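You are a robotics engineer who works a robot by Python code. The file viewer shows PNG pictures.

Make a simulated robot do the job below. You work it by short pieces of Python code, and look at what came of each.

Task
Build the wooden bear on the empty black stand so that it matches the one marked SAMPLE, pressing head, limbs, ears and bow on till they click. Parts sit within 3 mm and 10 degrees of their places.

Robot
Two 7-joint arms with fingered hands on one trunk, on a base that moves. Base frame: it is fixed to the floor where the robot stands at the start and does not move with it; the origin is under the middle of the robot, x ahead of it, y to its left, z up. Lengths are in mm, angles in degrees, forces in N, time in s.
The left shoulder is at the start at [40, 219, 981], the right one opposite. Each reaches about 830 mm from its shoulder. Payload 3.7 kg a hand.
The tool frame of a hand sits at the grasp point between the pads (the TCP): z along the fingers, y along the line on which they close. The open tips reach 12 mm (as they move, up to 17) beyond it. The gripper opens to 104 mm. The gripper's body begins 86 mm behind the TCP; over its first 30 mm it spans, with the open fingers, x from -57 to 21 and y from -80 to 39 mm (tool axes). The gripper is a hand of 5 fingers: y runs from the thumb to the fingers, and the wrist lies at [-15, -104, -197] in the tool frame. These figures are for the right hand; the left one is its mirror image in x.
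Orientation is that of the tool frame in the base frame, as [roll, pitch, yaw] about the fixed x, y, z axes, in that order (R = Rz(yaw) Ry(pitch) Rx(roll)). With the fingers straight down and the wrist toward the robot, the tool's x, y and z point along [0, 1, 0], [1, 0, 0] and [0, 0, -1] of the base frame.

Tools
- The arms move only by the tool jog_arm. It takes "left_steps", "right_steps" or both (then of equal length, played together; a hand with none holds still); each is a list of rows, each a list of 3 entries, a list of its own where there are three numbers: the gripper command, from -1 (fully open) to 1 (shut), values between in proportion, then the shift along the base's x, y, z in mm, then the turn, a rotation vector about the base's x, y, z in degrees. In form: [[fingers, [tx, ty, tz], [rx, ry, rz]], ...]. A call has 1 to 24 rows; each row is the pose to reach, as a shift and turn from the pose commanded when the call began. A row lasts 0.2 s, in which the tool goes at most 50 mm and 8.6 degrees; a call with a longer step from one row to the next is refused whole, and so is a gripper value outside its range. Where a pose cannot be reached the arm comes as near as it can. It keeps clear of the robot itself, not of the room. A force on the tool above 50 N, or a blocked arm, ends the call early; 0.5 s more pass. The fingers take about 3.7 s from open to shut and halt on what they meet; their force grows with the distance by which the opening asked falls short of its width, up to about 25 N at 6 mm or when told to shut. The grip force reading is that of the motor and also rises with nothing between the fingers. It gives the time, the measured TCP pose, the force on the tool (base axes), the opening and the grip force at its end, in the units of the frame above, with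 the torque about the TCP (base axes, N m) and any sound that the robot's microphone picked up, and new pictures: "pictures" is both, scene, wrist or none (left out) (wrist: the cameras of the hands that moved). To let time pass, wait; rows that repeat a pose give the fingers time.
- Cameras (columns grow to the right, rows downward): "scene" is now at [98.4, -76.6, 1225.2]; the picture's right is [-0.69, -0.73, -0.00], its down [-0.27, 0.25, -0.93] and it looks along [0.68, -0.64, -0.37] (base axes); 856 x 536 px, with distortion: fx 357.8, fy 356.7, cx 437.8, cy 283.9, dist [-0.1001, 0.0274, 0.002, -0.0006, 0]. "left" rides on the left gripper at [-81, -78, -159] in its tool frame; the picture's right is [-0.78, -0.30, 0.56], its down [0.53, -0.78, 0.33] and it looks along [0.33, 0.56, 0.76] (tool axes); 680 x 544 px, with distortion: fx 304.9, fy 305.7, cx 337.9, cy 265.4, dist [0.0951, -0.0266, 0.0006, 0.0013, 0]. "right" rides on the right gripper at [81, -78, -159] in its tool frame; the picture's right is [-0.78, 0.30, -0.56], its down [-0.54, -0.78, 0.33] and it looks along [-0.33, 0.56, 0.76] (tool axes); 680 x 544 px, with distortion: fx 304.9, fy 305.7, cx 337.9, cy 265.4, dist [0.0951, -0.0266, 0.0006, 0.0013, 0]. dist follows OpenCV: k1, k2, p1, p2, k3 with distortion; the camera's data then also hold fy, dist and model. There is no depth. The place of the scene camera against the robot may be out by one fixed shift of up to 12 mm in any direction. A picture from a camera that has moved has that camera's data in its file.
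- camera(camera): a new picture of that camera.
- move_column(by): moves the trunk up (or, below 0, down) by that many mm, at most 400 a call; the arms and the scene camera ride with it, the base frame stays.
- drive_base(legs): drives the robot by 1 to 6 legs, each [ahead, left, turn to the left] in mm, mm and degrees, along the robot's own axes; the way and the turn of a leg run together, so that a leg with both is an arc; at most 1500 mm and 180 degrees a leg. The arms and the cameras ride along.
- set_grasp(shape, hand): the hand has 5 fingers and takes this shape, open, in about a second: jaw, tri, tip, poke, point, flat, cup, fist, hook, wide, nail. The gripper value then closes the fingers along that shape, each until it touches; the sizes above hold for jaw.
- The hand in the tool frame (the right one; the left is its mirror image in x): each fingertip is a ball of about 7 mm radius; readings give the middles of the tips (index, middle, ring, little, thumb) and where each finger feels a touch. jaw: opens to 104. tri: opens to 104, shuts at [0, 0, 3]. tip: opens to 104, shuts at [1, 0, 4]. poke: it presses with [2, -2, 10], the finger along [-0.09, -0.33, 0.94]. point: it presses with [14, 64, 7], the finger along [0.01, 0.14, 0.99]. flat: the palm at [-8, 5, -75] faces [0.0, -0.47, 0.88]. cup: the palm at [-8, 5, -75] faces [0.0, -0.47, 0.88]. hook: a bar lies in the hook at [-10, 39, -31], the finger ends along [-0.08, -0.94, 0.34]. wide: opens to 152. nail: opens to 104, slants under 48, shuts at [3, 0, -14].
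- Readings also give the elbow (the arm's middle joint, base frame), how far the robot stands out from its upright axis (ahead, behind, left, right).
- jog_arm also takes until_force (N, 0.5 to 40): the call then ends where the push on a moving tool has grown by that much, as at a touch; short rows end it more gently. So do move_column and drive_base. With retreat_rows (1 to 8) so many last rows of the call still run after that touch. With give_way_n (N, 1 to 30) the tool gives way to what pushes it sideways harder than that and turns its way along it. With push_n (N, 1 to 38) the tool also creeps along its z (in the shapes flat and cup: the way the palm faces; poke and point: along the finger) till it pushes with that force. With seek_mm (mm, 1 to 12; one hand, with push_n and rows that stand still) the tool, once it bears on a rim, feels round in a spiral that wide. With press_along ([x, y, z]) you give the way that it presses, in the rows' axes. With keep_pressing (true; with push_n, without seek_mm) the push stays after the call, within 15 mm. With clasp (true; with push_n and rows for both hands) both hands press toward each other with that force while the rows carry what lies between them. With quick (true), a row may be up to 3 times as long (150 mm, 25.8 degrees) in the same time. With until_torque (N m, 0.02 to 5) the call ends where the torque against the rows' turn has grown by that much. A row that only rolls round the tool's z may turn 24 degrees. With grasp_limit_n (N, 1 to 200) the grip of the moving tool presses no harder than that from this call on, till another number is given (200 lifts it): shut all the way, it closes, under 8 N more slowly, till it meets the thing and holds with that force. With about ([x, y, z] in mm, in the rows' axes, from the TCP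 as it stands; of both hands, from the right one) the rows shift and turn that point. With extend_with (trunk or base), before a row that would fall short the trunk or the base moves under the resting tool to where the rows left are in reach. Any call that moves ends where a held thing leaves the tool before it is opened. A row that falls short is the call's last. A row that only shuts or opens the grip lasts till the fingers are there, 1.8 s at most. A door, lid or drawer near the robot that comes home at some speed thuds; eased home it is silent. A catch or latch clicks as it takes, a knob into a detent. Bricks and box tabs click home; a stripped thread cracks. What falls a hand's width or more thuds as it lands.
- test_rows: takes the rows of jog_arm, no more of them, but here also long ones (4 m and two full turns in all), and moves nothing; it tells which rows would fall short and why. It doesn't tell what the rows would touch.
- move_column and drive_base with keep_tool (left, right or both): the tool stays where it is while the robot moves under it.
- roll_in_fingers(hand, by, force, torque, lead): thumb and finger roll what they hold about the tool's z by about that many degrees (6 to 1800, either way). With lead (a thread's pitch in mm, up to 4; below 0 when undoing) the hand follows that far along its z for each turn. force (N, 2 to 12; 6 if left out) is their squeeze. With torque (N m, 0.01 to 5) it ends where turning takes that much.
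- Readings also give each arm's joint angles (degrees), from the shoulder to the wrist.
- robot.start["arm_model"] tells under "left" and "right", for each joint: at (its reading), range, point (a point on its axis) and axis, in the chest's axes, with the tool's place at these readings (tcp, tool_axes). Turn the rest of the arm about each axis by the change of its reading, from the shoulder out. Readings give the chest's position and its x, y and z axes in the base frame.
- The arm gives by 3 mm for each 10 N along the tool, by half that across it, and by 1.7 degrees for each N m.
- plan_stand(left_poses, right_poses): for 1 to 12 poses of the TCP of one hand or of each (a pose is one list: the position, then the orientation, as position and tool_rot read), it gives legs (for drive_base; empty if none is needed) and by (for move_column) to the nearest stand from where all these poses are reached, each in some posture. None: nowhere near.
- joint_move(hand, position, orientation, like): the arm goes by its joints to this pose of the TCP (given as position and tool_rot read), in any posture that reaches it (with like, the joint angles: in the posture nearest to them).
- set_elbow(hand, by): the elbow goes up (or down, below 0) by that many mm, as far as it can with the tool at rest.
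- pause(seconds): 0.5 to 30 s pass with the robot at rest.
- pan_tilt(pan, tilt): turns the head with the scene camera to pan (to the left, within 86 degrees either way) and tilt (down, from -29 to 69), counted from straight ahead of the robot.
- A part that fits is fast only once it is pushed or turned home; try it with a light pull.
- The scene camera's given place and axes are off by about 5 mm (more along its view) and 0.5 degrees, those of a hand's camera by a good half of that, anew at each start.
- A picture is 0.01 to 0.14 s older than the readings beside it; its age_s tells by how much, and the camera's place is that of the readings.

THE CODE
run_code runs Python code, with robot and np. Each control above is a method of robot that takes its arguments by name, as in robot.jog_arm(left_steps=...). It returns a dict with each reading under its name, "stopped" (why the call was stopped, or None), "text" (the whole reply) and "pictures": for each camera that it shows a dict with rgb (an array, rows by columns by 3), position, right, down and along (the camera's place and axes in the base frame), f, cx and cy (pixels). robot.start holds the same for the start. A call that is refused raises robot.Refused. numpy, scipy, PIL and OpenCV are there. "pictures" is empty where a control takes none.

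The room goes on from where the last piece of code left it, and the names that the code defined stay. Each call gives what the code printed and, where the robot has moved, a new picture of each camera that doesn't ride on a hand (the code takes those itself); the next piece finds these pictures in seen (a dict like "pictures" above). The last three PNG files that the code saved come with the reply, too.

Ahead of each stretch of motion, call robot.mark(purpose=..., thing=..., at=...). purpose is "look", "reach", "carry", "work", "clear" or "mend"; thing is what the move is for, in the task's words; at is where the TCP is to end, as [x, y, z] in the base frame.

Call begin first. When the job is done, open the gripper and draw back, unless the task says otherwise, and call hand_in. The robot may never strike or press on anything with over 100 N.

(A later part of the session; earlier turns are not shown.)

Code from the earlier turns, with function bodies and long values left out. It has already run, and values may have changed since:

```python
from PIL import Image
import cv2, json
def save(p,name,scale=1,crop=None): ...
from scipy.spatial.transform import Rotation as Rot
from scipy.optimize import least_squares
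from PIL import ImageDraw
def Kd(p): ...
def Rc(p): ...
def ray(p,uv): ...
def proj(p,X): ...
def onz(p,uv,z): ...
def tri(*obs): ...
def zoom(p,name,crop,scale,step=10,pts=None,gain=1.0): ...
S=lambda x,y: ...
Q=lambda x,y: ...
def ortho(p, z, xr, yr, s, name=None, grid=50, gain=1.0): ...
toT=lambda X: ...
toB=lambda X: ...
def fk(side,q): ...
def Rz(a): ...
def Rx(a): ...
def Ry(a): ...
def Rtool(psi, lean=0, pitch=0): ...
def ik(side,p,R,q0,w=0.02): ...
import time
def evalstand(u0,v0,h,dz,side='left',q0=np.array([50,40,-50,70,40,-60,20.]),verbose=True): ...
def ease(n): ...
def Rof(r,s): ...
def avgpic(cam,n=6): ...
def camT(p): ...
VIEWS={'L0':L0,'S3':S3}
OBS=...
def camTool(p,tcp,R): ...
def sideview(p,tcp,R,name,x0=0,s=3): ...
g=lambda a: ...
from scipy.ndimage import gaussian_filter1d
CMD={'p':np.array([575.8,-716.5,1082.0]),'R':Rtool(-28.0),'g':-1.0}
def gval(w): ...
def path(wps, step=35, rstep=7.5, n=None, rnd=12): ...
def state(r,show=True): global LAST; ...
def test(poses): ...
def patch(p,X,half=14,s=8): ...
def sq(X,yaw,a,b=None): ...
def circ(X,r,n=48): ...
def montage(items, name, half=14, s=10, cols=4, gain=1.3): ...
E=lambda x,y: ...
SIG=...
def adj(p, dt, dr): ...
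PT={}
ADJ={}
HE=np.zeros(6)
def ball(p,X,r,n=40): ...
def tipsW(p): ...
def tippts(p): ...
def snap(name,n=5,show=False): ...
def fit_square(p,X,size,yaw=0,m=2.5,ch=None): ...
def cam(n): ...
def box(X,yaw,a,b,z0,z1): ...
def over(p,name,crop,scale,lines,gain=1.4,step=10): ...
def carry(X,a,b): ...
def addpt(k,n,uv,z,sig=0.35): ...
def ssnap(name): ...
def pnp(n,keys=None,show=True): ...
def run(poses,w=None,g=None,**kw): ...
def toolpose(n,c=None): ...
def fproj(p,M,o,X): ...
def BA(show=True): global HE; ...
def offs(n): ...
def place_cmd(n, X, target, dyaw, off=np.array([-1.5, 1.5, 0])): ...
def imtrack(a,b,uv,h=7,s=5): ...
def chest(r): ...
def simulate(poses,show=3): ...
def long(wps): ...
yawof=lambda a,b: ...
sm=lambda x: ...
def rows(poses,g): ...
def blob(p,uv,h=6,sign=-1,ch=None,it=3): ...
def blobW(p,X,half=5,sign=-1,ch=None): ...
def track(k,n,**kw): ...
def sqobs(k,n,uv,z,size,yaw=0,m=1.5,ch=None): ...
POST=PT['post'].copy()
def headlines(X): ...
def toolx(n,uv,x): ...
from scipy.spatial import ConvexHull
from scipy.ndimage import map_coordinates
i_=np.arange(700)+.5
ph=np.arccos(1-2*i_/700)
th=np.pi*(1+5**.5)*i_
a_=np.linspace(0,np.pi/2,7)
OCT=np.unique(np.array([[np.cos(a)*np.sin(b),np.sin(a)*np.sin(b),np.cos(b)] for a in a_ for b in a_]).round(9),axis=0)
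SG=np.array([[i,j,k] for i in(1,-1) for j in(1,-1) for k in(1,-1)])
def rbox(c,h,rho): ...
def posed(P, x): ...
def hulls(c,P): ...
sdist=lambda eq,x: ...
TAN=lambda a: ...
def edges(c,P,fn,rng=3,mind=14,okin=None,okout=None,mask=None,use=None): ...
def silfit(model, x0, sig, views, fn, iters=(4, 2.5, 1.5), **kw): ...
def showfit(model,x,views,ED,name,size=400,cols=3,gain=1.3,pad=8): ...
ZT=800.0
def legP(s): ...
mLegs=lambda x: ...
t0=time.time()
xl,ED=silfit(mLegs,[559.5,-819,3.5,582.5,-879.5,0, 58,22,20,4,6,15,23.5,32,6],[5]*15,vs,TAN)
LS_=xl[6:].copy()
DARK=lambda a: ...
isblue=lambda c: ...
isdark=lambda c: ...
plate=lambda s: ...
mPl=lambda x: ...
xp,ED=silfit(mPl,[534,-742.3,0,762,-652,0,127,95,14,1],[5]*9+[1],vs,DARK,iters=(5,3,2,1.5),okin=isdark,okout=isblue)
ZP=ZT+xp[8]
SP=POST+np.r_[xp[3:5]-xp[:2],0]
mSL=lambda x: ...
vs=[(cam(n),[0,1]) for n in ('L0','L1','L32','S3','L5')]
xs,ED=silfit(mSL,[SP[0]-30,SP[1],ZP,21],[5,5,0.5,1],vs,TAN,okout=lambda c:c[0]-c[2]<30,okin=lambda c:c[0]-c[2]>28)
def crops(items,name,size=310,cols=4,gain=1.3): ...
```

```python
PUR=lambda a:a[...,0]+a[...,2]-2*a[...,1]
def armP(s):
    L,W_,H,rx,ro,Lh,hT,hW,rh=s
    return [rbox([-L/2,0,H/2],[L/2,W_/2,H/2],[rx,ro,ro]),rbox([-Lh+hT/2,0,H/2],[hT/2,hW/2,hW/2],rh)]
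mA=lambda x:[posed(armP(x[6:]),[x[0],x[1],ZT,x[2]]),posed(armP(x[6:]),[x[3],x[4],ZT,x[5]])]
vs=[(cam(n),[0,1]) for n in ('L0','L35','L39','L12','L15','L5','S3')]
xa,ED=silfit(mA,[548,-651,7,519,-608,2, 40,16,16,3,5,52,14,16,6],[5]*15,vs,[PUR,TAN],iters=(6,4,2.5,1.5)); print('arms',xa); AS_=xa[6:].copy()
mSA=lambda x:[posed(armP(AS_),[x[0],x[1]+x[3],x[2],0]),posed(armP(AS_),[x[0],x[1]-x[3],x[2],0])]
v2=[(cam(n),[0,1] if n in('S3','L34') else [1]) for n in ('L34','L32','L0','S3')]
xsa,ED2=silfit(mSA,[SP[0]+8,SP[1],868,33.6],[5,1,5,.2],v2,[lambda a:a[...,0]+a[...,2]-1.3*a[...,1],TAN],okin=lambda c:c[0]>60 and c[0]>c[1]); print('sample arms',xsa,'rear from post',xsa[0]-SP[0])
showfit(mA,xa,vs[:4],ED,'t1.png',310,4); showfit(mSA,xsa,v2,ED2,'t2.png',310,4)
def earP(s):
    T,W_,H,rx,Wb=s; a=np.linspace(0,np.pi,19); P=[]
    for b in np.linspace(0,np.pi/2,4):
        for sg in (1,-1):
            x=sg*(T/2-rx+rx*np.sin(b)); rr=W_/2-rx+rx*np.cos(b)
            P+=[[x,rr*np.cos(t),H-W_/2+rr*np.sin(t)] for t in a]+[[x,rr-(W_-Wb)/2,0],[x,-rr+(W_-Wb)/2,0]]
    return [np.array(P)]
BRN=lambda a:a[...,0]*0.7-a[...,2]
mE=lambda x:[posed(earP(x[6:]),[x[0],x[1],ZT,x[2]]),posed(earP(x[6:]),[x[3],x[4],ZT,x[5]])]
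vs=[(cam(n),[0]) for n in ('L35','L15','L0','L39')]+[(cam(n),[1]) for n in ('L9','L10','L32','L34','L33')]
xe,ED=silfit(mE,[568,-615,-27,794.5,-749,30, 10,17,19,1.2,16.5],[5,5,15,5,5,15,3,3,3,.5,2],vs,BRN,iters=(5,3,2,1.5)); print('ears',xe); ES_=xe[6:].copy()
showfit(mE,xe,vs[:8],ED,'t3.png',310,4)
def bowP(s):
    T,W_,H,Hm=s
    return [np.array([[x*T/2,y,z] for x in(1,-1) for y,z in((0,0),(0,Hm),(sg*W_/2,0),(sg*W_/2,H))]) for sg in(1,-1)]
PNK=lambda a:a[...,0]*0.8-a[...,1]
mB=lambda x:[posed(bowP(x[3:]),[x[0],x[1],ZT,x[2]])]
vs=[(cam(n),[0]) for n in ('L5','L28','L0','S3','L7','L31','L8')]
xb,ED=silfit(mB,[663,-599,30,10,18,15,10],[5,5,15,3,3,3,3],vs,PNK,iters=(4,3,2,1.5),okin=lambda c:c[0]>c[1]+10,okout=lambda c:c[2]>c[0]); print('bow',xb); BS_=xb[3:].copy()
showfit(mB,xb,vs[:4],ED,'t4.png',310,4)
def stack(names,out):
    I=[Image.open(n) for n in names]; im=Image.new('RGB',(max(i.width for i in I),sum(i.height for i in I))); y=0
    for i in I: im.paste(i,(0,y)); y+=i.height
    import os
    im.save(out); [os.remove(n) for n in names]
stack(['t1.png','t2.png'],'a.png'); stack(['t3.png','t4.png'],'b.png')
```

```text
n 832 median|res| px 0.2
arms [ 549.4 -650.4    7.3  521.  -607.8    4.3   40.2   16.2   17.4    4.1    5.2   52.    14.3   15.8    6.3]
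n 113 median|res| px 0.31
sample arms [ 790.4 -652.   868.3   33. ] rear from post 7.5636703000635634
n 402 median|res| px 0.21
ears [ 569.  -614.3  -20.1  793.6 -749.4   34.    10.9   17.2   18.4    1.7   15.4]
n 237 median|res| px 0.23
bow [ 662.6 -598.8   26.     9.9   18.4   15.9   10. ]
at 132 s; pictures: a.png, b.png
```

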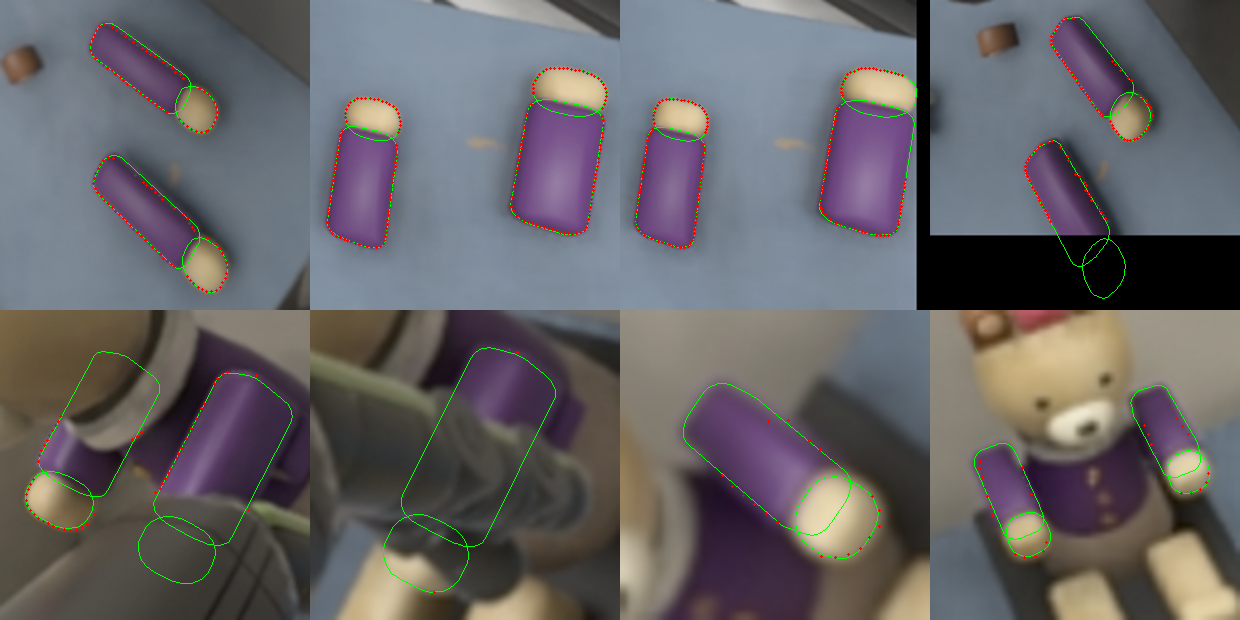

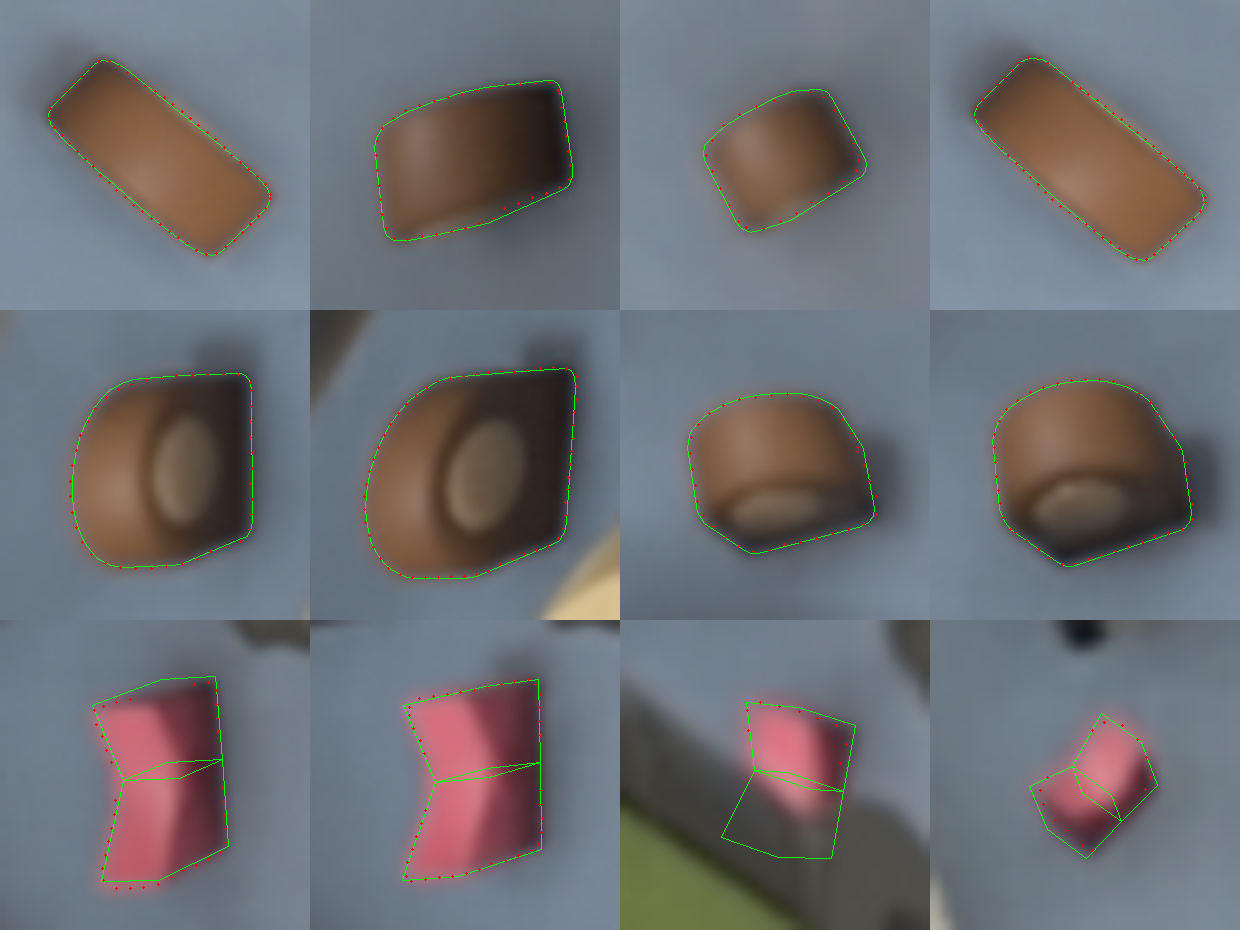

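```python
def cap(a,b,ra,rb,n=5): return [np.r_[np.array(a)*(1-t)+np.array(b)*t,ra*(1-t)+rb*t] for t in np.linspace(0,1,n)]
def hand(w):
    h=w/2+6.5; S={}
    dip=(-3,h+min(9,max(0,(68-h)*0.25)),-8); pip=(-6,min(49,29+0.5*h),-34)
    S['itip']=cap((-1,h,4),dip,6,7,3); S['index']=cap(dip,pip,7,8)+cap(pip,(-12,27,-76),8,11)
    ip=(0,-18-0.7*h,-18); mp=(0,-34-0.25*h,-45)
    S['ttip']=cap((0,-h-1,3),ip,7,10.5,4)[:2]; S['thumb']=cap((0,-h-1,3),ip,7,10.5,4)[2:]+cap(ip,mp,10,12)+cap(mp,(0,-33,-72),12,18)
    S['curl']=[]
    for m,p,d in (((12,27,-76),(9,21,-32),(9,-4,-38)),((32,23,-79),(27,18,-36),(26,-7,-42)),((48,13,-85),(42,10,-46),(39,-8,-50))): S['curl']+=cap(m,p,10,8)+cap(p,d,8,7)
    S['palm']=cap((-11,27,-78),(0,-50,-112),13,18,7)+cap((17,27,-78),(15,-50,-112),13,18,7)+cap((46,13,-85),(34,-50,-112),12,18,7)
    S['wrist']=cap((15,-70,-135),(15,-104,-197),33,42,3); S['cam']=[np.array([-85,-85,-168,21.])]
    return {k:np.array(v) for k,v in S.items()}
def sdbox(X,c,h,ro,yaw=0):
    q=np.abs((X-np.array(c))@Rz(yaw))-(np.array(h)-ro); return np.linalg.norm(np.maximum(q,0),axis=1)+np.minimum(q.max(1),0)-ro
def sdcyl(X,c,r,z0,z1,ro=0):
    q=np.stack([np.hypot(X[:,0]-c[0],X[:,1]-c[1])-r+ro,abs(X[:,2]-(z0+z1)/2)-(z1-z0)/2+ro],1); return np.linalg.norm(np.maximum(q,0),axis=1)+np.minimum(q.max(1),0)-ro
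def sdleg(p,yaw): return lambda X:np.minimum(sdbox(X,p+Rz(yaw)@[-25,0,10.6],[25,11.2,10.6],4,yaw),sdbox(X,p+Rz(yaw)@[-49.5,0,16.3],[7.8,12.1,16.3],4,yaw))
def sdarm(p,yaw): return lambda X:sdbox(X,p+Rz(yaw)@[-26,0,8.6],[26,8.1,8.6],3,yaw)
def bear(P,tag):
    return {tag+'hips':lambda X:sdcyl(X,P,29,816,848,4),tag+'torso':lambda X:sdcyl(X,P,23,848,898,2),tag+'stubs':lambda X:sdbox(X,[P[0],P[1],866],[8,42,9],1),
            tag+'head':lambda X:sdcyl(X,P,30,898,950,12),tag+'muzzle':lambda X:sdbox(X,[P[0]-28,P[1],916],[11,12,9],8),tag+'plate':lambda X:sdbox(X,[P[0]-24.6,P[1],808],[64.3,48.4,8],1)}
A3=lambda *a:np.array(a,float)
SC={**bear(POST,''),**bear(SP,'s_'),'table':lambda X:sdbox(X,[642,-540,780],[192,403,20],0),'wallR':lambda X:X[:,1]+949,'wallB':lambda X:843-X[:,0],
 's_armR':sdarm(A3(SP[0]+8,SP[1]-33.6,868),0),'s_armL':sdarm(A3(SP[0]+8,SP[1]+33.6,868),0),'s_legR':sdleg(A3(SP[0]-29.5,SP[1]-21,816),0),'s_legL':sdleg(A3(SP[0]-29.5,SP[1]+21,816),0),'s_ears':lambda X:sdbox(X,[SP[0],SP[1],955],[6,28.5,10],3),
 'legA':sdleg(A3(xl[0],xl[1],800),xl[2]),'legB':sdleg(A3(xl[3],xl[4],800),xl[5]),'armA':sdarm(A3(xa[0],xa[1],800),xa[2]),'armB':sdarm(A3(xa[3],xa[4],800),xa[5]),
 'ear1':lambda X:sdbox(X,[569,-614.3,809],[5.5,8.6,9.4],2,-20),'ear2':lambda X:sdbox(X,[793.6,-749.4,809],[5.5,8.6,9.4],2,34),'bow':lambda X:sdbox(X,[662.6,-598.8,808],[5,9.2,8],0,26),
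 'knob':lambda X:sdcyl(X,[640,-650],22,800,835,3)}
def clear(p,R,w,skip=(),n=5):
    out=[]
    for k,S in hand(w).items():
        X=S[:,:3]@R.T+p
        for o,f in SC.items():
            if o in skip and k in('itip','ttip'): continue
            out.append((round(float((f(X)-S[:,3]).min()),1),k,o))
    return sorted(out)[:n]
def tcp_for(contact,R): return np.array(contact)-R@[-0.5,-0.5,3.8]
for lean in (-35,-45,-55):
  for ahead in (3,7):
    R=Rtool(-90+xl[2],lean); print(lean,ahead,'pickA',clear(tcp_for(A3(xl[0],xl[1],812)+Rz(xl[2])@[-11.4-ahead,0,0],R),R,30,('legA','table')))
    R=Rtool(-90,lean); S0=dict(SC)
    SC['legA']=sdleg(A3(529,-763.5,816),0); print('      placeR',clear(tcp_for([517.5-ahead,-763.5,828],R),R,28,('legA','plate')),'| hover',clear(tcp_for([517.5-ahead,-763.5,841],R),R,22,('legA','plate'),2))
    SC['legB']=sdleg(A3(529,-721.5,816),0); print('      placeL',clear(tcp_for([517.5-ahead,-721.5,828],R),R,28,('legB','plate')),'| hover',clear(tcp_for([517.5-ahead,-721.5,841],R),R,22,('legB','plate'),2)); SC=S0
```

```text
-35 3 pickA [(-2.8, 'ttip', 'plate'), (-0.7, 'thumb', 'plate'), (2.5, 'index', 'legB'), (9.3, 'itip', 'legB'), (9.7, 'thumb', 'legA')]
      placeR [(8.1, 'ttip', 'hips'), (8.9, 'thumb', 'legA'), (10.3, 'curl', 'muzzle'), (11.8, 'curl', 'head'), (12.0, 'index', 'legA')] | hover [(1.8, 'curl', 'muzzle'), (7.8, 'curl', 'head')]
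      placeL [(-5.3, 'index', 'legA'), (-5.3, 'itip', 'legA'), (-0.3, 'curl', 'muzzle'), (5.9, 'curl', 'head'), (8.1, 'curl', 'torso')] | hover [(-4.1, 'curl', 'muzzle'), (1.5, 'curl', 'head')]
-35 7 pickA [(-2.6, 'ttip', 'plate'), (-0.7, 'thumb', 'plate'), (3.6, 'index', 'legB'), (9.0, 'itip', 'legB'), (9.7, 'thumb', 'legA')]
      placeR [(8.9, 'thumb', 'legA'), (12.0, 'index', 'legA'), (12.1, 'ttip', 'hips'), (12.3, 'curl', 'muzzle'), (12.8, 'curl', 'legA')] | hover [(4.7, 'curl', 'muzzle'), (11.6, 'curl', 'head')]
      placeL [(-5.3, 'index', 'legA'), (-5.3, 'itip', 'legA'), (3.5, 'curl', 'muzzle'), (8.9, 'thumb', 'legB'), (9.7, 'curl', 'head')] | hover [(-0.7, 'curl', 'muzzle'), (5.3, 'curl', 'head')]
-45 3 pickA [(-3.2, 'ttip', 'plate'), (-2.2, 'thumb', 'plate'), (2.3, 'index', 'legB'), (9.0, 'curl', 'legA'), (9.2, 'itip', 'legB')]
      placeR [(8.2, 'ttip', 'hips'), (8.4, 'thumb', 'legA'), (9.0, 'curl', 'legA'), (11.8, 'index', 'legA'), (12.0, 'index', 'plate')] | hover [(8.4, 'ttip', 'hips'), (11.4, 'curl', 'muzzle')]
      placeL [(-6.0, 'index', 'legA'), (-6.0, 'itip', 'legA'), (8.4, 'thumb', 'legB'), (9.0, 'curl', 'legB'), (9.2, 'itip', 'hips')] | hover [(4.1, 'index', 'legA'), (5.1, 'curl', 'muzzle')]
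-45 7 pickA [(-2.9, 'ttip', 'plate'), (-2.2, 'thumb', 'plate'), (4.2, 'index', 'legB'), (7.3, 'curl', 'legA'), (8.9, 'itip', 'legB')]
      placeR [(7.2, 'curl', 'legA'), (8.4, 'thumb', 'legA'), (11.8, 'index', 'legA'), (12.0, 'index', 'plate'), (12.2, 'ttip', 'hips')] | hover [(12.3, 'thumb', 'legA'), (12.3, 'ttip', 'hips')]
      placeL [(-9.0, 'index', 'legA'), (-6.0, 'itip', 'legA'), (7.2, 'curl', 'legB'), (8.4, 'thumb', 'legB'), (9.6, 'curl', 'legA')] | hover [(1.6, 'index', 'legA'), (5.4, 'itip', 'legA')]
-55 3 pickA [(-4.0, 'thumb', 'plate'), (-3.5, 'ttip', 'plate'), (2.9, 'curl', 'legA'), (3.6, 'index', 'legB'), (8.8, 'thumb', 'legA')]
      placeR [(2.8, 'curl', 'legA'), (8.0, 'thumb', 'legA'), (8.4, 'ttip', 'hips'), (10.1, 'index', 'plate'), (11.6, 'thumb', 'plate')] | hover [(8.5, 'ttip', 'hips'), (11.7, 'thumb', 'legA')]
      placeL [(-11.4, 'index', 'legA'), (-6.2, 'itip', 'legA'), (2.8, 'curl', 'legB'), (6.6, 'curl', 'legA'), (8.0, 'thumb', 'legB')] | hover [(-0.9, 'index', 'legA'), (3.8, 'itip', 'legA')]
-55 7 pickA [(-3.9, 'thumb', 'plate'), (-3.3, 'ttip', 'plate'), (2.0, 'curl', 'legA'), (5.0, 'index', 'legB'), (8.8, 'itip', 'legB')]
      placeR [(2.0, 'curl', 'legA'), (8.0, 'thumb', 'legA'), (10.1, 'index', 'plate'), (11.6, 'thumb', 'plate'), (11.8, 'index', 'legA')] | hover [(10.7, 'thumb', 'legA'), (12.4, 'index', 'legA')]
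      placeL [(-12.9, 'index', 'legA'), (-6.2, 'itip', 'legA'), (2.0, 'curl', 'legB'), (5.4, 'curl', 'legA'), (8.0, 'thumb', 'legB')] | hover [(-2.7, 'index', 'legA'), (3.8, 'itip', 'legA')]
at 132 s; pictures: none, as the robot has not moved
```

```python
def pathclear(ps,w,skip=(),n=4):
    out={}; prev=(CMD['p'],CMD['R'])
    for i,(p,R) in enumerate(ps):
        ww=w[i] if isinstance(w,(list,np.ndarray)) else w
        for q,Q_ in (((p+prev[0])/2,Rot.from_matrix([R,prev[1]]).mean().as_matrix()),(p,R)):
            for d,k,o in clear(q,Q_,ww,skip,3):
                if (k,o) not in out or d<out[(k,o)][0]: out[(k,o)]=(d,i)
        prev=(p,R)
    return sorted((d,i,k,o) for (k,o),(d,i) in out.items())[:n]
for pit in (0,-6,-12):
  for lean in (-38,-45):
    R=Rtool(-90,lean,pit); S0=dict(SC); R2=Rz(xl[2])@R
    print(pit,lean,'pickA',clear(tcp_for(A3(xl[0],xl[1],813)+Rz(xl[2])@[-15,0,0],R2),R2,30,('legA','table'),3))
    SC['legA']=sdleg(A3(529,-763.5,816),0); SC['legB']=sdleg(A3(529,-721.5,816),0); print('    placeR second',clear(tcp_for([514,-763.5,829],R),R,27,('legA','plate'),3)); SC=S0
r=run(path([(CMD['p']+[0,0,45],None),(CMD['p']+[-12,-18,62],Rtool(-122))],step=28))
r=robot.set_grasp(shape='tip',hand='left'); CMD['g']=-1; state(r)
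RB=Rtool(-90+xl[5],-44); cB=A3(xl[3],xl[4],812)+Rz(xl[5])@[-16.5,0,0]; tB=tcp_for(cB,RB)
robot.mark(purpose='reach',thing='leg',at=list(toB(tB)))
ps=path([((540,-855,965),Rtool(-100,-18)),(tB+[-4,0,75],RB),(tB+[0,0,32],RB)],step=24)
ws=np.maximum(34,104-7*np.arange(len(ps))); pc=pathclear(ps,ws); print(len(ps),pc)
if pc[0][0]>5 and test(ps):
    r=run(ps,w=34); snap('L40'); c=pnp('L40'); save(c,'l.png',1.7)
```

```text
0 -38 pickA [(-2.3, 'ttip', 'plate'), (-0.2, 'thumb', 'plate'), (2.8, 'index', 'legB')]
    placeR second [(-2.9, 'thumb', 'legB'), (-1.3, 'ttip', 'legB'), (8.6, 'ttip', 'hips')]
0 -45 pickA [(-2.6, 'ttip', 'plate'), (-1.3, 'thumb', 'plate'), (2.8, 'index', 'legB')]
    placeR second [(-3.7, 'thumb', 'legB'), (-1.4, 'ttip', 'legB'), (8.3, 'thumb', 'legA')]
-6 -38 pickA [(-0.3, 'index', 'legB'), (0.2, 'ttip', 'plate'), (3.1, 'thumb', 'plate')]
    placeR second [(0.2, 'thumb', 'legB'), (0.2, 'ttip', 'legB'), (8.6, 'thumb', 'legA')]
-6 -45 pickA [(-0.3, 'ttip', 'plate'), (0.9, 'index', 'legB'), (1.9, 'thumb', 'plate')]
    placeR second [(-0.8, 'thumb', 'legB'), (-0.0, 'ttip', 'legB'), (8.2, 'thumb', 'legA')]
-12 -38 pickA [(-2.0, 'index', 'legB'), (1.8, 'ttip', 'plate'), (6.2, 'thumb', 'plate')]
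    placeR second [(2.2, 'ttip', 'legB'), (3.3, 'thumb', 'legB'), (8.1, 'index', 'plate')]
-12 -45 pickA [(-0.2, 'index', 'legB'), (1.8, 'ttip', 'plate'), (5.1, 'thumb', 'plate')]
    placeR second [(1.8, 'ttip', 'legB'), (2.2, 'thumb', 'legB'), (6.9, 'index', 'plate')]
t 133.3 stopped: None | tcp [ 544.1 -764.   987.8] d [-0.3 -0.7 -1.6] drot [-0.2  0.4 -0.1] | F [-0.6 -0.2  0.3] T [ 14.  17. -10.] gap 73.6 grip 0.3
   q [91.2, 27.1, -94.7, 100.9, 106.0, -51.2, -26.3] elbow [ 652.4 -390.8 1207.1] tips [[-8.2, 42.8, 4.2], [8.3, 42.2, 3.4], [25.1, -7.6, -55.2], [35.9, -8.9, -60.8], [-0.1, -45.1, 2.9]]
   > left joints allow a turn about the tool's z of: [150.0, -180.0]
t 134.2 stopped: None | tcp [ 544.4 -763.9  987.8] d [ 0.  -0.6 -1.6] drot [-0.3  0.3 -0.2] | F [0.3 0.  0.3] T [29. -7.  0.] gap 92.8 grip 0.1
   q [91.1, 27.1, -94.6, 100.9, 106.1, -51.2, -26.5] elbow [ 652.4 -390.8 1207.1] tips [[-0.8, 58.3, 2.0], [9.1, -3.7, -45.1], [25.1, -7.6, -55.2], [35.9, -8.9, -60.8], [-0.4, -58.7, 2.8]]
11 [(16.5, 8, 'index', 'wallR'), (16.6, 2, 'ttip', 'head'), (21.2, 10, 'itip', 'legB'), (21.4, 10, 'ttip', 'legB')]
every row is in reach
t 137.3 stopped: None | tcp [ 563.6 -880.5  847.6] d [ 0.2 -0.2  0.5] drot [-0.1 -0.  -0.1] | F [-0.9 -0.2  0.1] T [ -2. -10.   0.] gap 33.7 grip 0.1
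   q [73.8, -4.0, -111.7, 88.1, 14.3, -69.7, 43.3] elbow [ 584.7 -539.3 1108.3] tips [[0.2, 23.6, 4.0], [9.0, -4.4, -47.1], [25.1, -7.6, -55.2], [35.6, -8.6, -62.1], [0.2, -25.2, 3.2]]
   > left joints allow a turn about the tool's z of: [90.0, -60.0]
L40 pnp {'spot': 0.0, 'dot2': 0.0} true-read [ 0.2 -0.5  0.3]
at 137 s; pictures: scene, l.png
```

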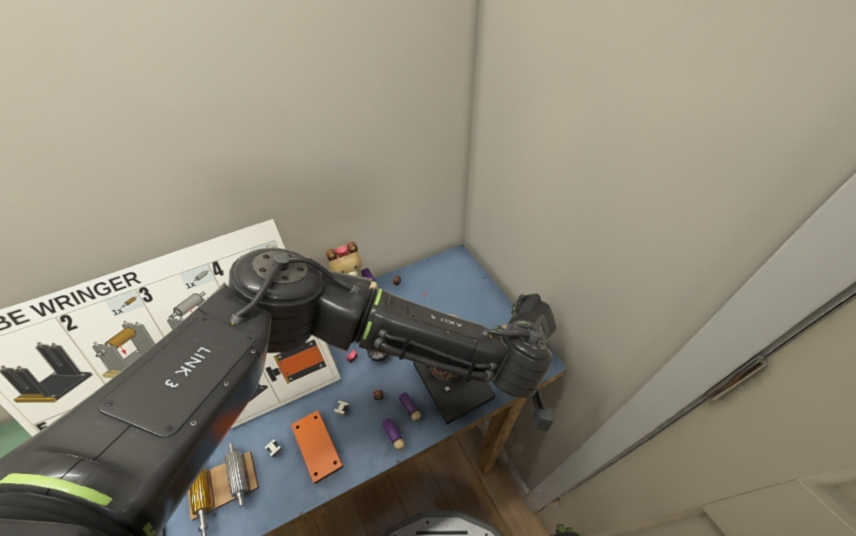

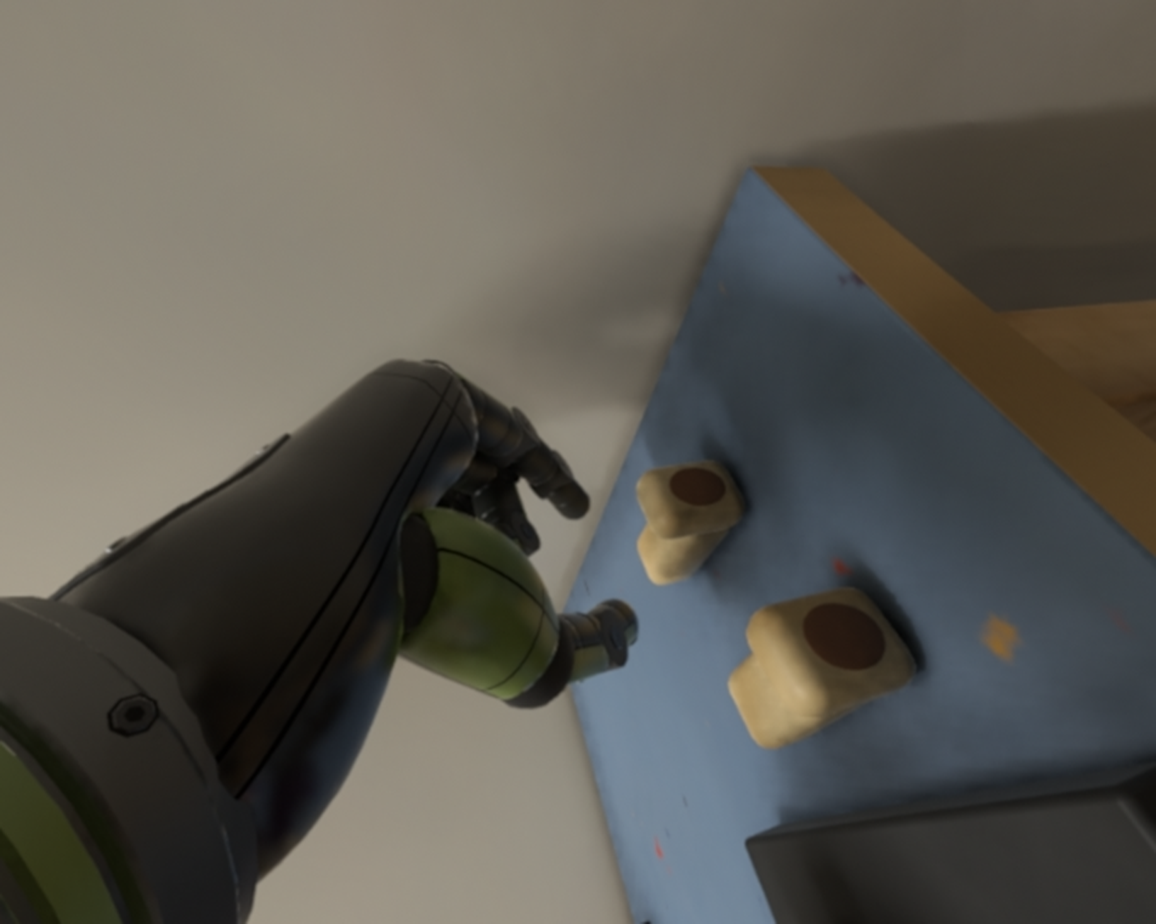

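```python
print(offs('L40'))
t=tB+[0,0,0.5]-offs('L40')
r=run(path([(t,None)],step=14))
snap('L41'); c=pnp('L41')
mL=lambda x:[posed(legP(LS_),x)]
xB0=A3(xl[3],xl[4],ZT,xl[5],0,0)
vs=[(c,[0])]; x41,ED=silfit(mL,xB0,[1,1,1,0,0,0],vs,TAN,iters=(3,1.5)); print(x41,'contact in tool',(x41[:3]+[-16.5,0,12]-toolpose('L41')[0])@toolpose('L41')[1])
over(c,'a.png',(280,220,440,400),5,[],gain=1.6)
if np.linalg.norm(r['left_wrist_force'])<2.5 and not r.get('left_touch'):
    r=run([(CMD['p'],CMD['R'])]*2,g=1,grasp_limit_n=24)
    snap('L42'); c=pnp('L42'); vs.append((c,[0])); x42,ED2=silfit(mL,x41,[1,2,1,3,3,3],vs[1:],TAN,iters=(4,2,1.5)); print(x42)
    showfit(mL,x42,vs,ED+ED2,'b.png',600,2,gain=1.6,pad=25)
```

```text
[ 0.4 -0.8  0.9]
t 138.6 stopped: None | tcp [ 563.9 -880.9  814.6] d [ 0.8 -1.4 -0.1] drot [-0.1 -0.  -0.1] | F [0.8 0.4 0. ] T [ 10. -44.  10.] gap 33.7 grip 0.1
   q [64.8, -2.9, -107.6, 83.7, 7.0, -68.1, 38.6] elbow [ 569.9 -531.4 1061.2] tips [[0.2, 23.6, 4.0], [9.0, -4.4, -47.1], [25.1, -7.6, -55.2], [35.6, -8.6, -62.1], [0.2, -25.2, 3.2]]
   > left joints allow a turn about the tool's z of: [90.0, -60.0]
L41 pnp {'spot': 0.0, 'dot2': 0.0} true-read [0.6 0.8 0.4]
n 85 median|res| px 0.31
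[ 582.4 -880.   799.9    0.2    0.     0. ] contact in tool [-1.2 -0.   3.2]
t 140.3 stopped: None | tcp [ 563.8 -881.   814.7] d [ 0.7 -1.5 -0. ] drot [-0.1 -0.  -0.1] | F [ 0.3 -0.1 -1. ] T [ 15. -24.  10.] gap 16.5 grip 24.0
   q [64.8, -2.9, -107.7, 83.7, 7.0, -68.1, 38.7] elbow [ 569.9 -531.4 1061.2] tips [[0.6, 13.8, 3.6], [8.0, -3.4, -54.9], [25.0, -6.9, -62.5], [35.8, -7.5, -67.7], [-0.3, -15.8, 2.1]]
   > left_mean force: [-0.2, 0.26, 0.08]
   > left_touch: [[-0.6, 10.2, 4.5], -, -, -, [-0.1, -10.7, 1.7]]
   > left joints allow a turn about the tool's z of: [90.0, -60.0]
L42 pnp {'spot': 0.0, 'dot2': 0.0} true-read [0.5 0.8 0.4]
n 61 median|res| px 0.2
[ 582.  -881.4  798.8   -1.6    1.5    1.4]
at 140 s; pictures: scene, a.png, b.png
```

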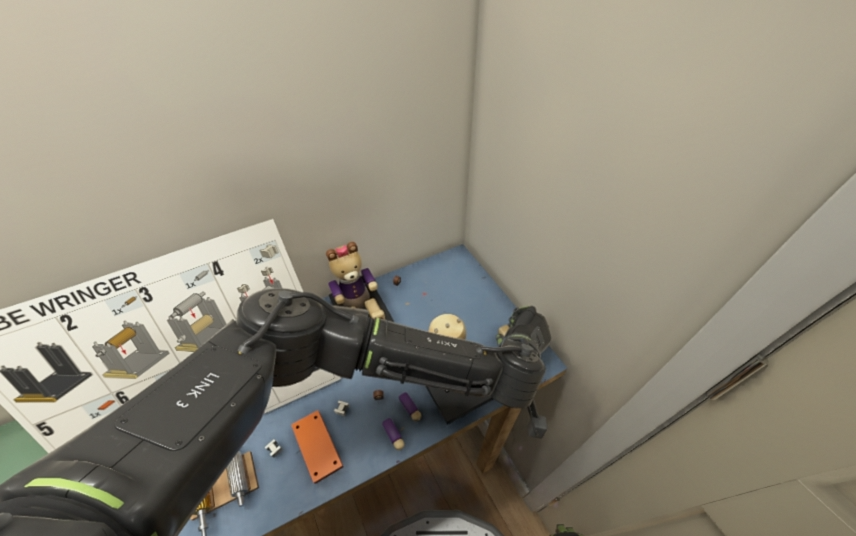

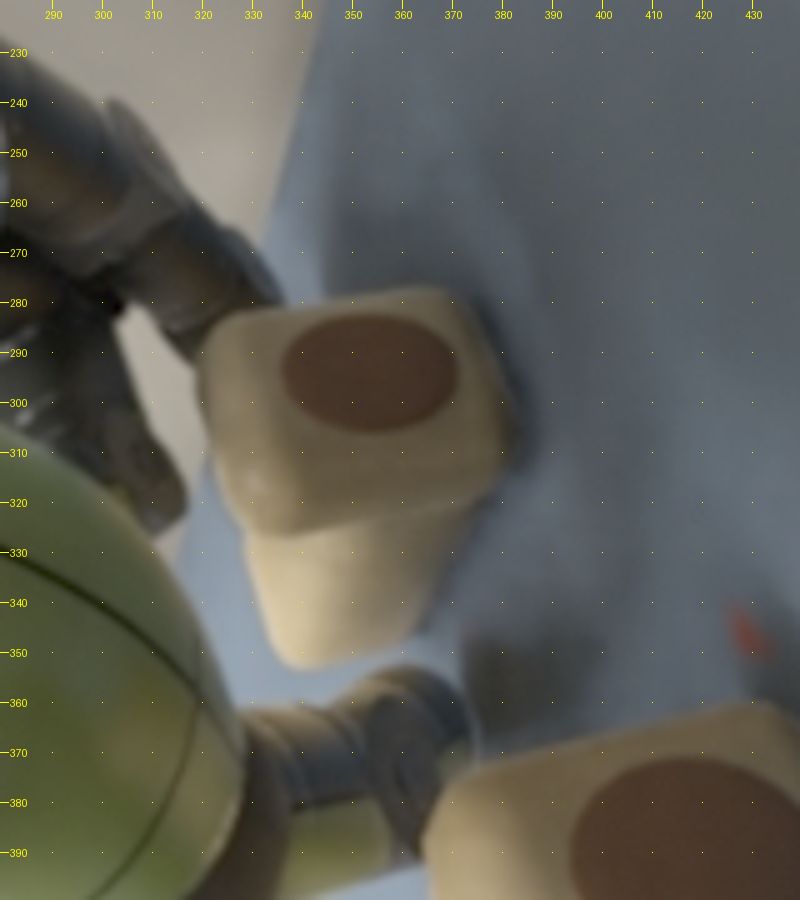

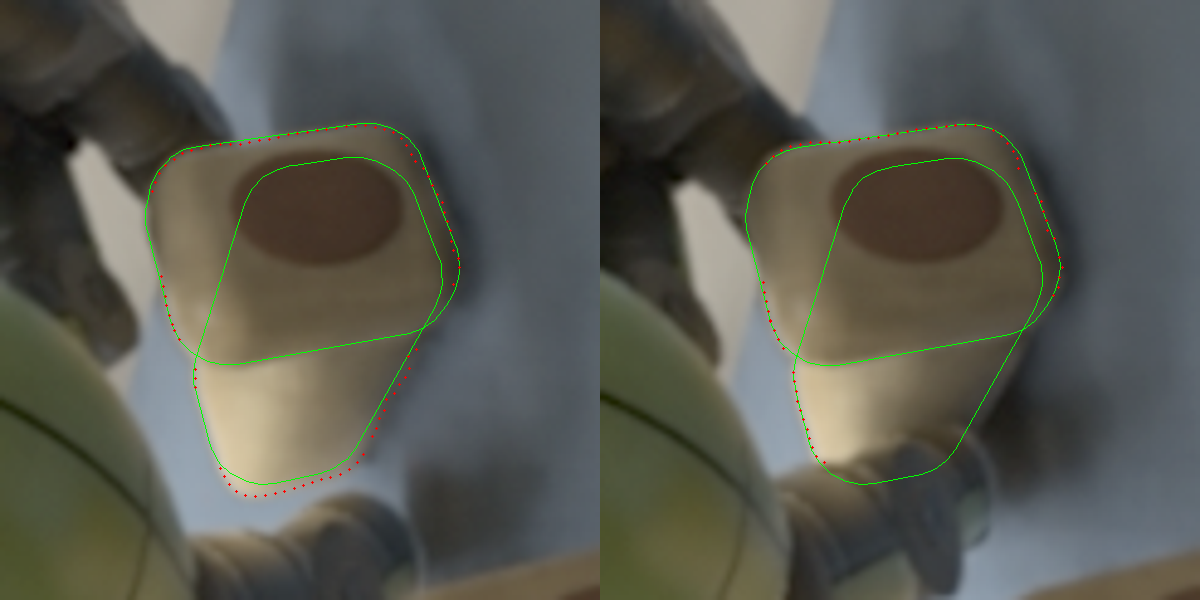

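```python
def sole(p,uv0=(353.5,294),hx=24,hy=17):
    x0,y0=int(uv0[0]-hx),int(uv0[1]-hy); a=p['rgb'][y0:y0+2*hy+1,x0:x0+2*hx+1].astype(float); a=cv2.resize(a,None,fx=6,fy=6,interpolation=cv2.INTER_CUBIC); f=(a[...,0]-a[...,1])/(a[...,0]+a[...,1])
    m=(f>0.68*np.median(f[hy*6-12:hy*6+12,hx*6-12:hx*6+12])).astype(np.uint8); cs=max(cv2.findContours(m,cv2.RETR_EXTERNAL,cv2.CHAIN_APPROX_NONE)[0],key=cv2.contourArea); (cx,cy),ax,an=cv2.fitEllipse(cs)
    return np.array([x0+(cx+.5)/6-.5,y0+(cy+.5)/6-.5,ax[0]/6,ax[1]/6,an])
print(sole(VIEWS['L41']),sole(VIEWS['L42']),imtrack(VIEWS['L41'],VIEWS['L42'],(331,335),6,3))
def Rx6(x): return Rot.from_rotvec([x[4],x[5],0],degrees=True).as_matrix()@Rz(x[3])
def x6(p,R):
    z=R[:,2]; ax=np.cross([0,0,1],z); rv=ax/(np.linalg.norm(ax)+1e-12)*np.degrees(np.arccos(min(1,z[2]))); Y=Rot.from_rotvec(-rv,degrees=True).as_matrix()@R
    return np.r_[p,np.degrees(np.arctan2(Y[1,0],Y[0,0])),rv[:2]]
def carry6(x,a,b): return x6(carry(x[:3],a,b),Rc(b).T@Rc(a)@Rx6(x))
def place6(n,x,sock,target,off=np.zeros(3)):
    p,R=toolpose(n); D=Rx6(x).T
    return np.array(target)+D@(p-(x[:3]+Rx6(x)@sock))-off, D@VIEWS[n]['cmd'][1]
LSOCK=A3(-11.4,0,0); xH=x41.copy(); xH[0]=582.25
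PEG=PT['pegL'].copy()
t,Rt=place6('L41',xH,LSOCK,PEG+[0,0,6],off=A3(0.8,-1.2,0.3)); print(t)
p0=CMD['p'].copy(); SC.pop('legB')
ps=path([(p0+[-6,0,45],None),((t[0]-10,-845,p0[2]+58),Rt),((t[0]-10,t[1]-6,t[2]+14),Rt),(t,Rt)],step=26)
pc=pathclear(ps,17); print(pc)
robot.mark(purpose='carry',thing='leg',at=list(toB(t-[0,0,14])))
if pc[0][0]>3 and test(ps):
    r=run(ps); snap('L43'); c=pnp('L43'); x43=carry6(xH,cam('L41'),c); print(x43,'socket',x43[:3]+Rx6(x43)@LSOCK,PEG,sole(c))
    save(c,'l.png',1.5); over(c,'a.png',(280,220,440,400),6,[sq(PT[k],0,7) for k in('pegL','pegR')],gain=1.6)
```

```text
[353.3 294.3  23.2  35.   91.4] [353.4 293.8  23.1  35.2  92.5] (array([-0.1,  1. ]), 0.99)
[ 510.3 -720.2  845.3]
[(5.9, 10, 'curl', 'muzzle'), (11.4, 0, 'itip', 'table'), (11.7, 10, 'itip', 'hips'), (11.8, 0, 'ttip', 'table')]
every row is in reach
t 143.3 stopped: None | tcp [ 511.  -720.3  844. ] d [ 0.7 -0.1 -1.3] drot [-0.1 -0.   0.1] | F [-0.9  0.8  0.2] T [ 2. 10.  0.] gap 16.5 grip 24.2
   q [61.8, 15.9, -112.5, 123.3, -4.1, -90.7, 42.1] elbow [ 607.4 -429.5 1051. ] tips [[0.6, 13.8, 3.6], [7.4, -1.9, -58.7], [24.5, -5.2, -65.3], [37.2, -5.2, -69.7], [-0.3, -15.8, 2.1]]
   > left_touch: [[0.3, 10.6, 3.7], -, -, -, [0.1, -10.7, 2.5]]
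   > left joints allow a turn about the tool's z of: [180.0, -100.0]
L43 pnp {'sBL': 1.5, 'sp4': 0.1} true-read [0.4 0.3 0.4]
[ 529.  -720.3  831.1    0.2    0.     0. ] socket [ 517.6 -720.4  831.1] [ 517.4 -721.5  824.4] [354.8 293.5  23.   34.9  93.3]
at 143 s; pictures: scene, l.png, a.png
```

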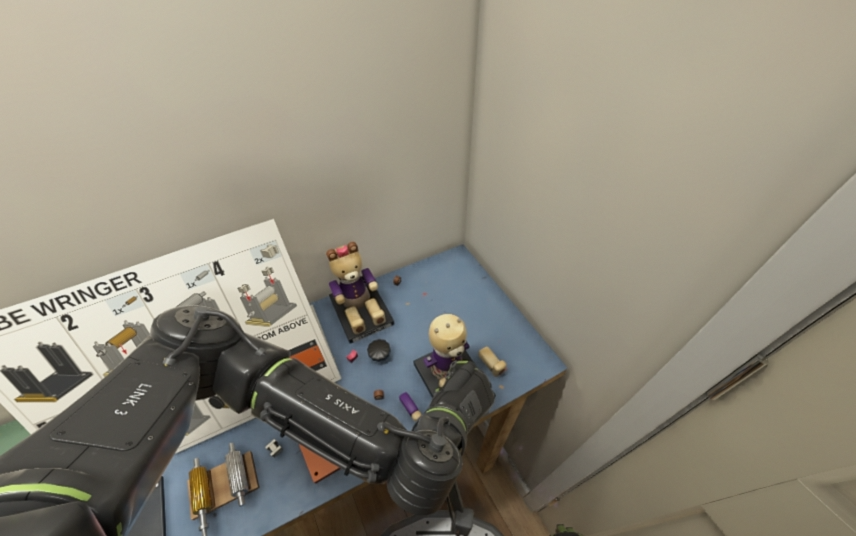

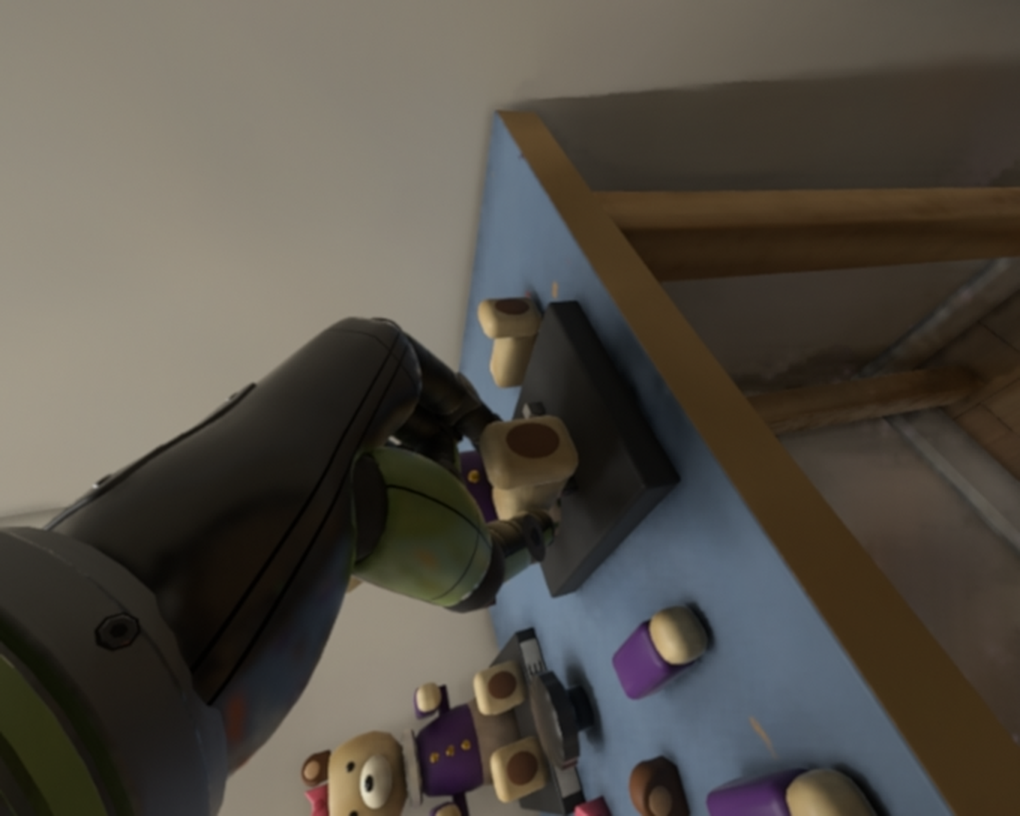

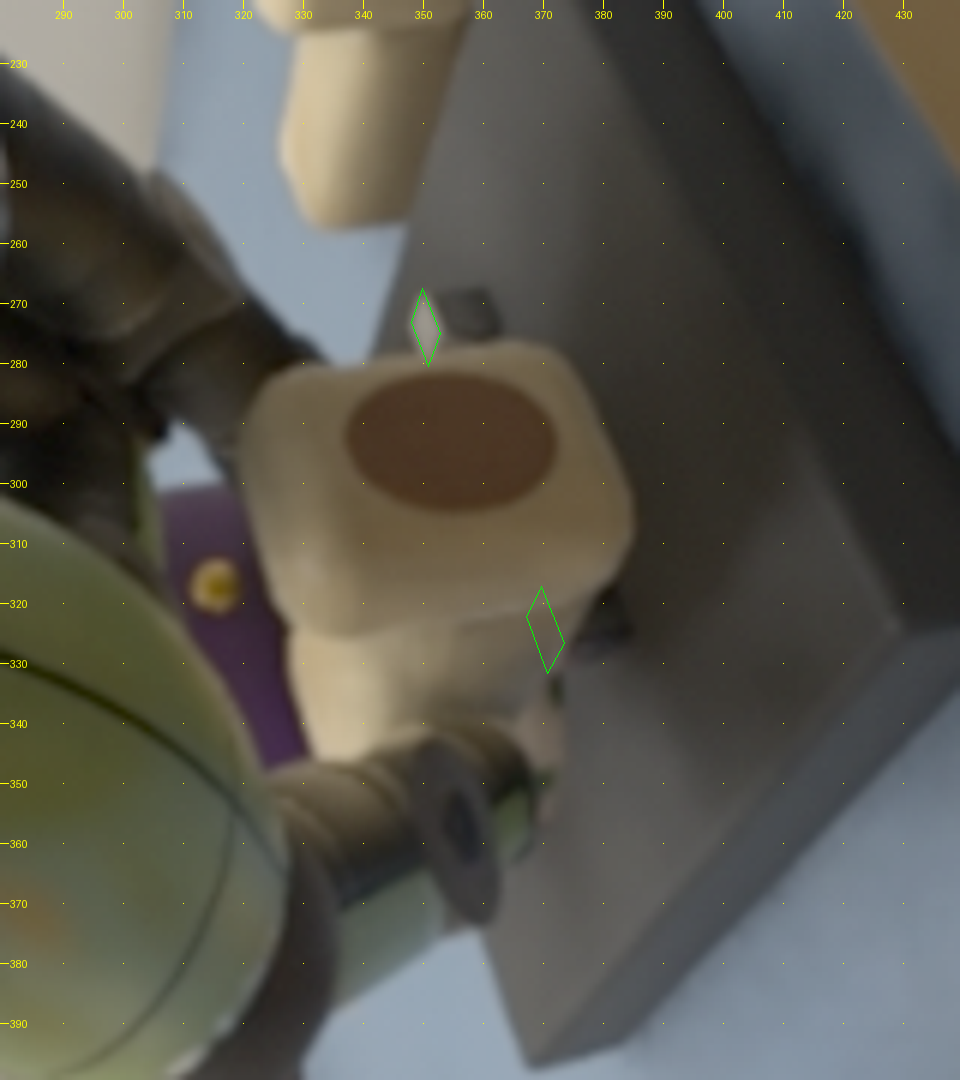

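```python
FIX={'plate':(mPl(xp)[0],DARK,dict(okin=isdark,okout=isblue)),'splate':(mPl(xp)[1],DARK,dict(okin=isdark,okout=isblue)),
 'armA':(mA(xa)[0],[PUR,TAN],dict(okout=isblue)),'armB':(mA(xa)[1],[PUR,TAN],dict(okout=isblue)),'legA':(mLegs(xl)[0],TAN,dict(okout=isblue,okin=lambda c:c[0]-c[2]>20)),
 'ear1':(mE(xe)[0],BRN,dict(okout=isblue,okin=lambda c:c[0]>c[1]+8)),'ear2':(mE(xe)[1],BRN,dict(okout=isblue,okin=lambda c:c[0]>c[1]+8))}
STATIC=['pegL','pegR','spot','dot','dot2','sp4','shL']
def locate(n,extra={},show=True):
    for k in OBS: OBS[k].pop(n,None)
    ADJ.pop(n,None)
    for k in STATIC: track(k,n,half=7,search=5,thr=0.9)
    for k,uv in extra.items(): OBS.setdefault(k,{})[n]=uv
    got=[k for k in OBS if n in OBS[k]]; c=lambda x: adj(VIEWS[n],HE[:3]+x[:3],HE[3:]+x[3:]); x=np.zeros(6)
    for rng in (4,2):
        cc=c(x); ED={}
        for k,(P,fn,kw) in FIX.items():
            A=np.vstack(P)-cc['position']
            if ((A@cc['along'])/np.linalg.norm(A,axis=1)).min()>0.5: ED[k]=edges(cc,P,fn,rng,**kw)
        def f(y):
            x=y-1; cc=c(x); res=[x[:3]/0.9,x[3:]/0.13]
            for k in got: res.append((proj(cc,PT[k])[0]-OBS[k][n])/SIG.get(k,.25))
            for k,e in ED.items():
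                m=sum(map(len,e))
                if m>5:
                    for (V,eq),pts in zip(hulls(cc,FIX[k][0]),e):
                        if len(pts): res.append(np.tanh(sdist(eq,pts)/1.0)/(0.35*np.sqrt(max(1,m/(10 if 'plate' in k else 4)))))
            return np.concatenate(res)
        s=least_squares(f,x+1,loss='soft_l1',f_scale=1.5,diff_step=2e-3,max_nfev=15); x=s.x-1
    ADJ[n]=c(x)
    if show: print(n,'pts',{k:round(float(np.linalg.norm(proj(ADJ[n],PT[k])[0]-OBS[k][n])),1) for k in got},'edges',{k:sum(map(len,e)) for k,e in ED.items()},'tcp-read',toolpose(n)[0]-VIEWS[n]['tcp'],'tcp-cmd',offs(n))
    return ADJ[n]
FIX['legB']=(mLegs(xl)[1],)+FIX['legA'][1:]; locate('L41'); FIX.pop('legB')
c=locate('L43',{'pegR':(350.7,274)}); xH=A3(xl[3],xl[4],ZT,xl[5],0,0)
x43=carry6(xH,cam('L41'),c); S_=x43[:3]+Rx6(x43)@LSOCK; print(x43,'socket',S_)
e=PEG-S_-[0,0.2,0]
if np.linalg.norm(e[:2])<3:
    t=CMD['p']+e*[1,1,0]; Rn=Ry(0.8)@CMD['R']
    r=run([(t-[0,0,d],Rn) for d in np.arange(2,19,1.5)],until_force=3.5)
    snap('L44'); c=locate('L44'); x44=carry6(xH,cam('L41'),c); print('socket',x44[:3]+Rx6(x44)@LSOCK,sole(c))
    over(c,'a.png',(280,220,440,400),5,[sq(PT[k],0,7) for k in('pegL','pegR')],gain=1.6)
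```

```text
L41 pts {'spot': 0.2, 'dot2': 0.4} edges {'legA': 40, 'ear2': 0, 'legB': 35} tcp-read [0.5 1.  0.7] tcp-cmd [ 1.4 -0.5  0.5]
L43 pts {'pegR': 0.5, 'sp4': 0.3} edges {'plate': 89, 'splate': 42, 'armA': 58, 'armB': 20, 'legA': 41, 'ear1': 18, 'ear2': 0} tcp-read [-0.2  0.4  0.9] tcp-cmd [ 0.4  0.3 -0.4]
[ 528.4 -720.1  831.5    0.1   -0.    -0.1] socket [ 517.  -720.1  831.5]
t 146.0 stopped: stopped in row 11 (left hand): the force on the tool changed by as much as was asked; the commanded pose now lies on the row's line, as far along as the tool got | tcp [ 510.9 -723.7  830. ] d [ 0.2 -1.9  0. ] drot [-0.1  0.  -0.2] | F [-1.   1.1 -0.7] T [-34. -12. -10.] gap 16.3 grip 23.6
   q [60.6, 16.2, -112.9, 121.1, -5.0, -88.0, 42.5] elbow [ 602.3 -430.5 1042.6] tips [[0.6, 13.8, 3.6], [7.4, -1.9, -58.7], [24.5, -5.2, -65.3], [37.2, -5.2, -69.7], [-0.3, -15.8, 2.1]]
   > left_touch: [[-0.1, 11.5, 2.4], -, -, -, [-0.2, -11.3, 1.6]]
   > left joints allow a turn about the tool's z of: [180.0, -100.0]
   > stopped in row 11 (left hand): the force on the tool changed by as much as was asked; the commanded pose now lies on the row's line, as far along as the tool got
L44 pts {'sp4': 0.1} edges {'plate': 87, 'splate': 42, 'armA': 57, 'armB': 5, 'legA': 30, 'ear1': 11, 'ear2': 1} tcp-read [-1.1  0.6  0.5] tcp-cmd [-0.9 -1.3  0.5]
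socket [ 517.5 -722.3  817.1] [354.2 293.7  23.3  35.3  92.8]
at 146 s; pictures: scene, a.png
```

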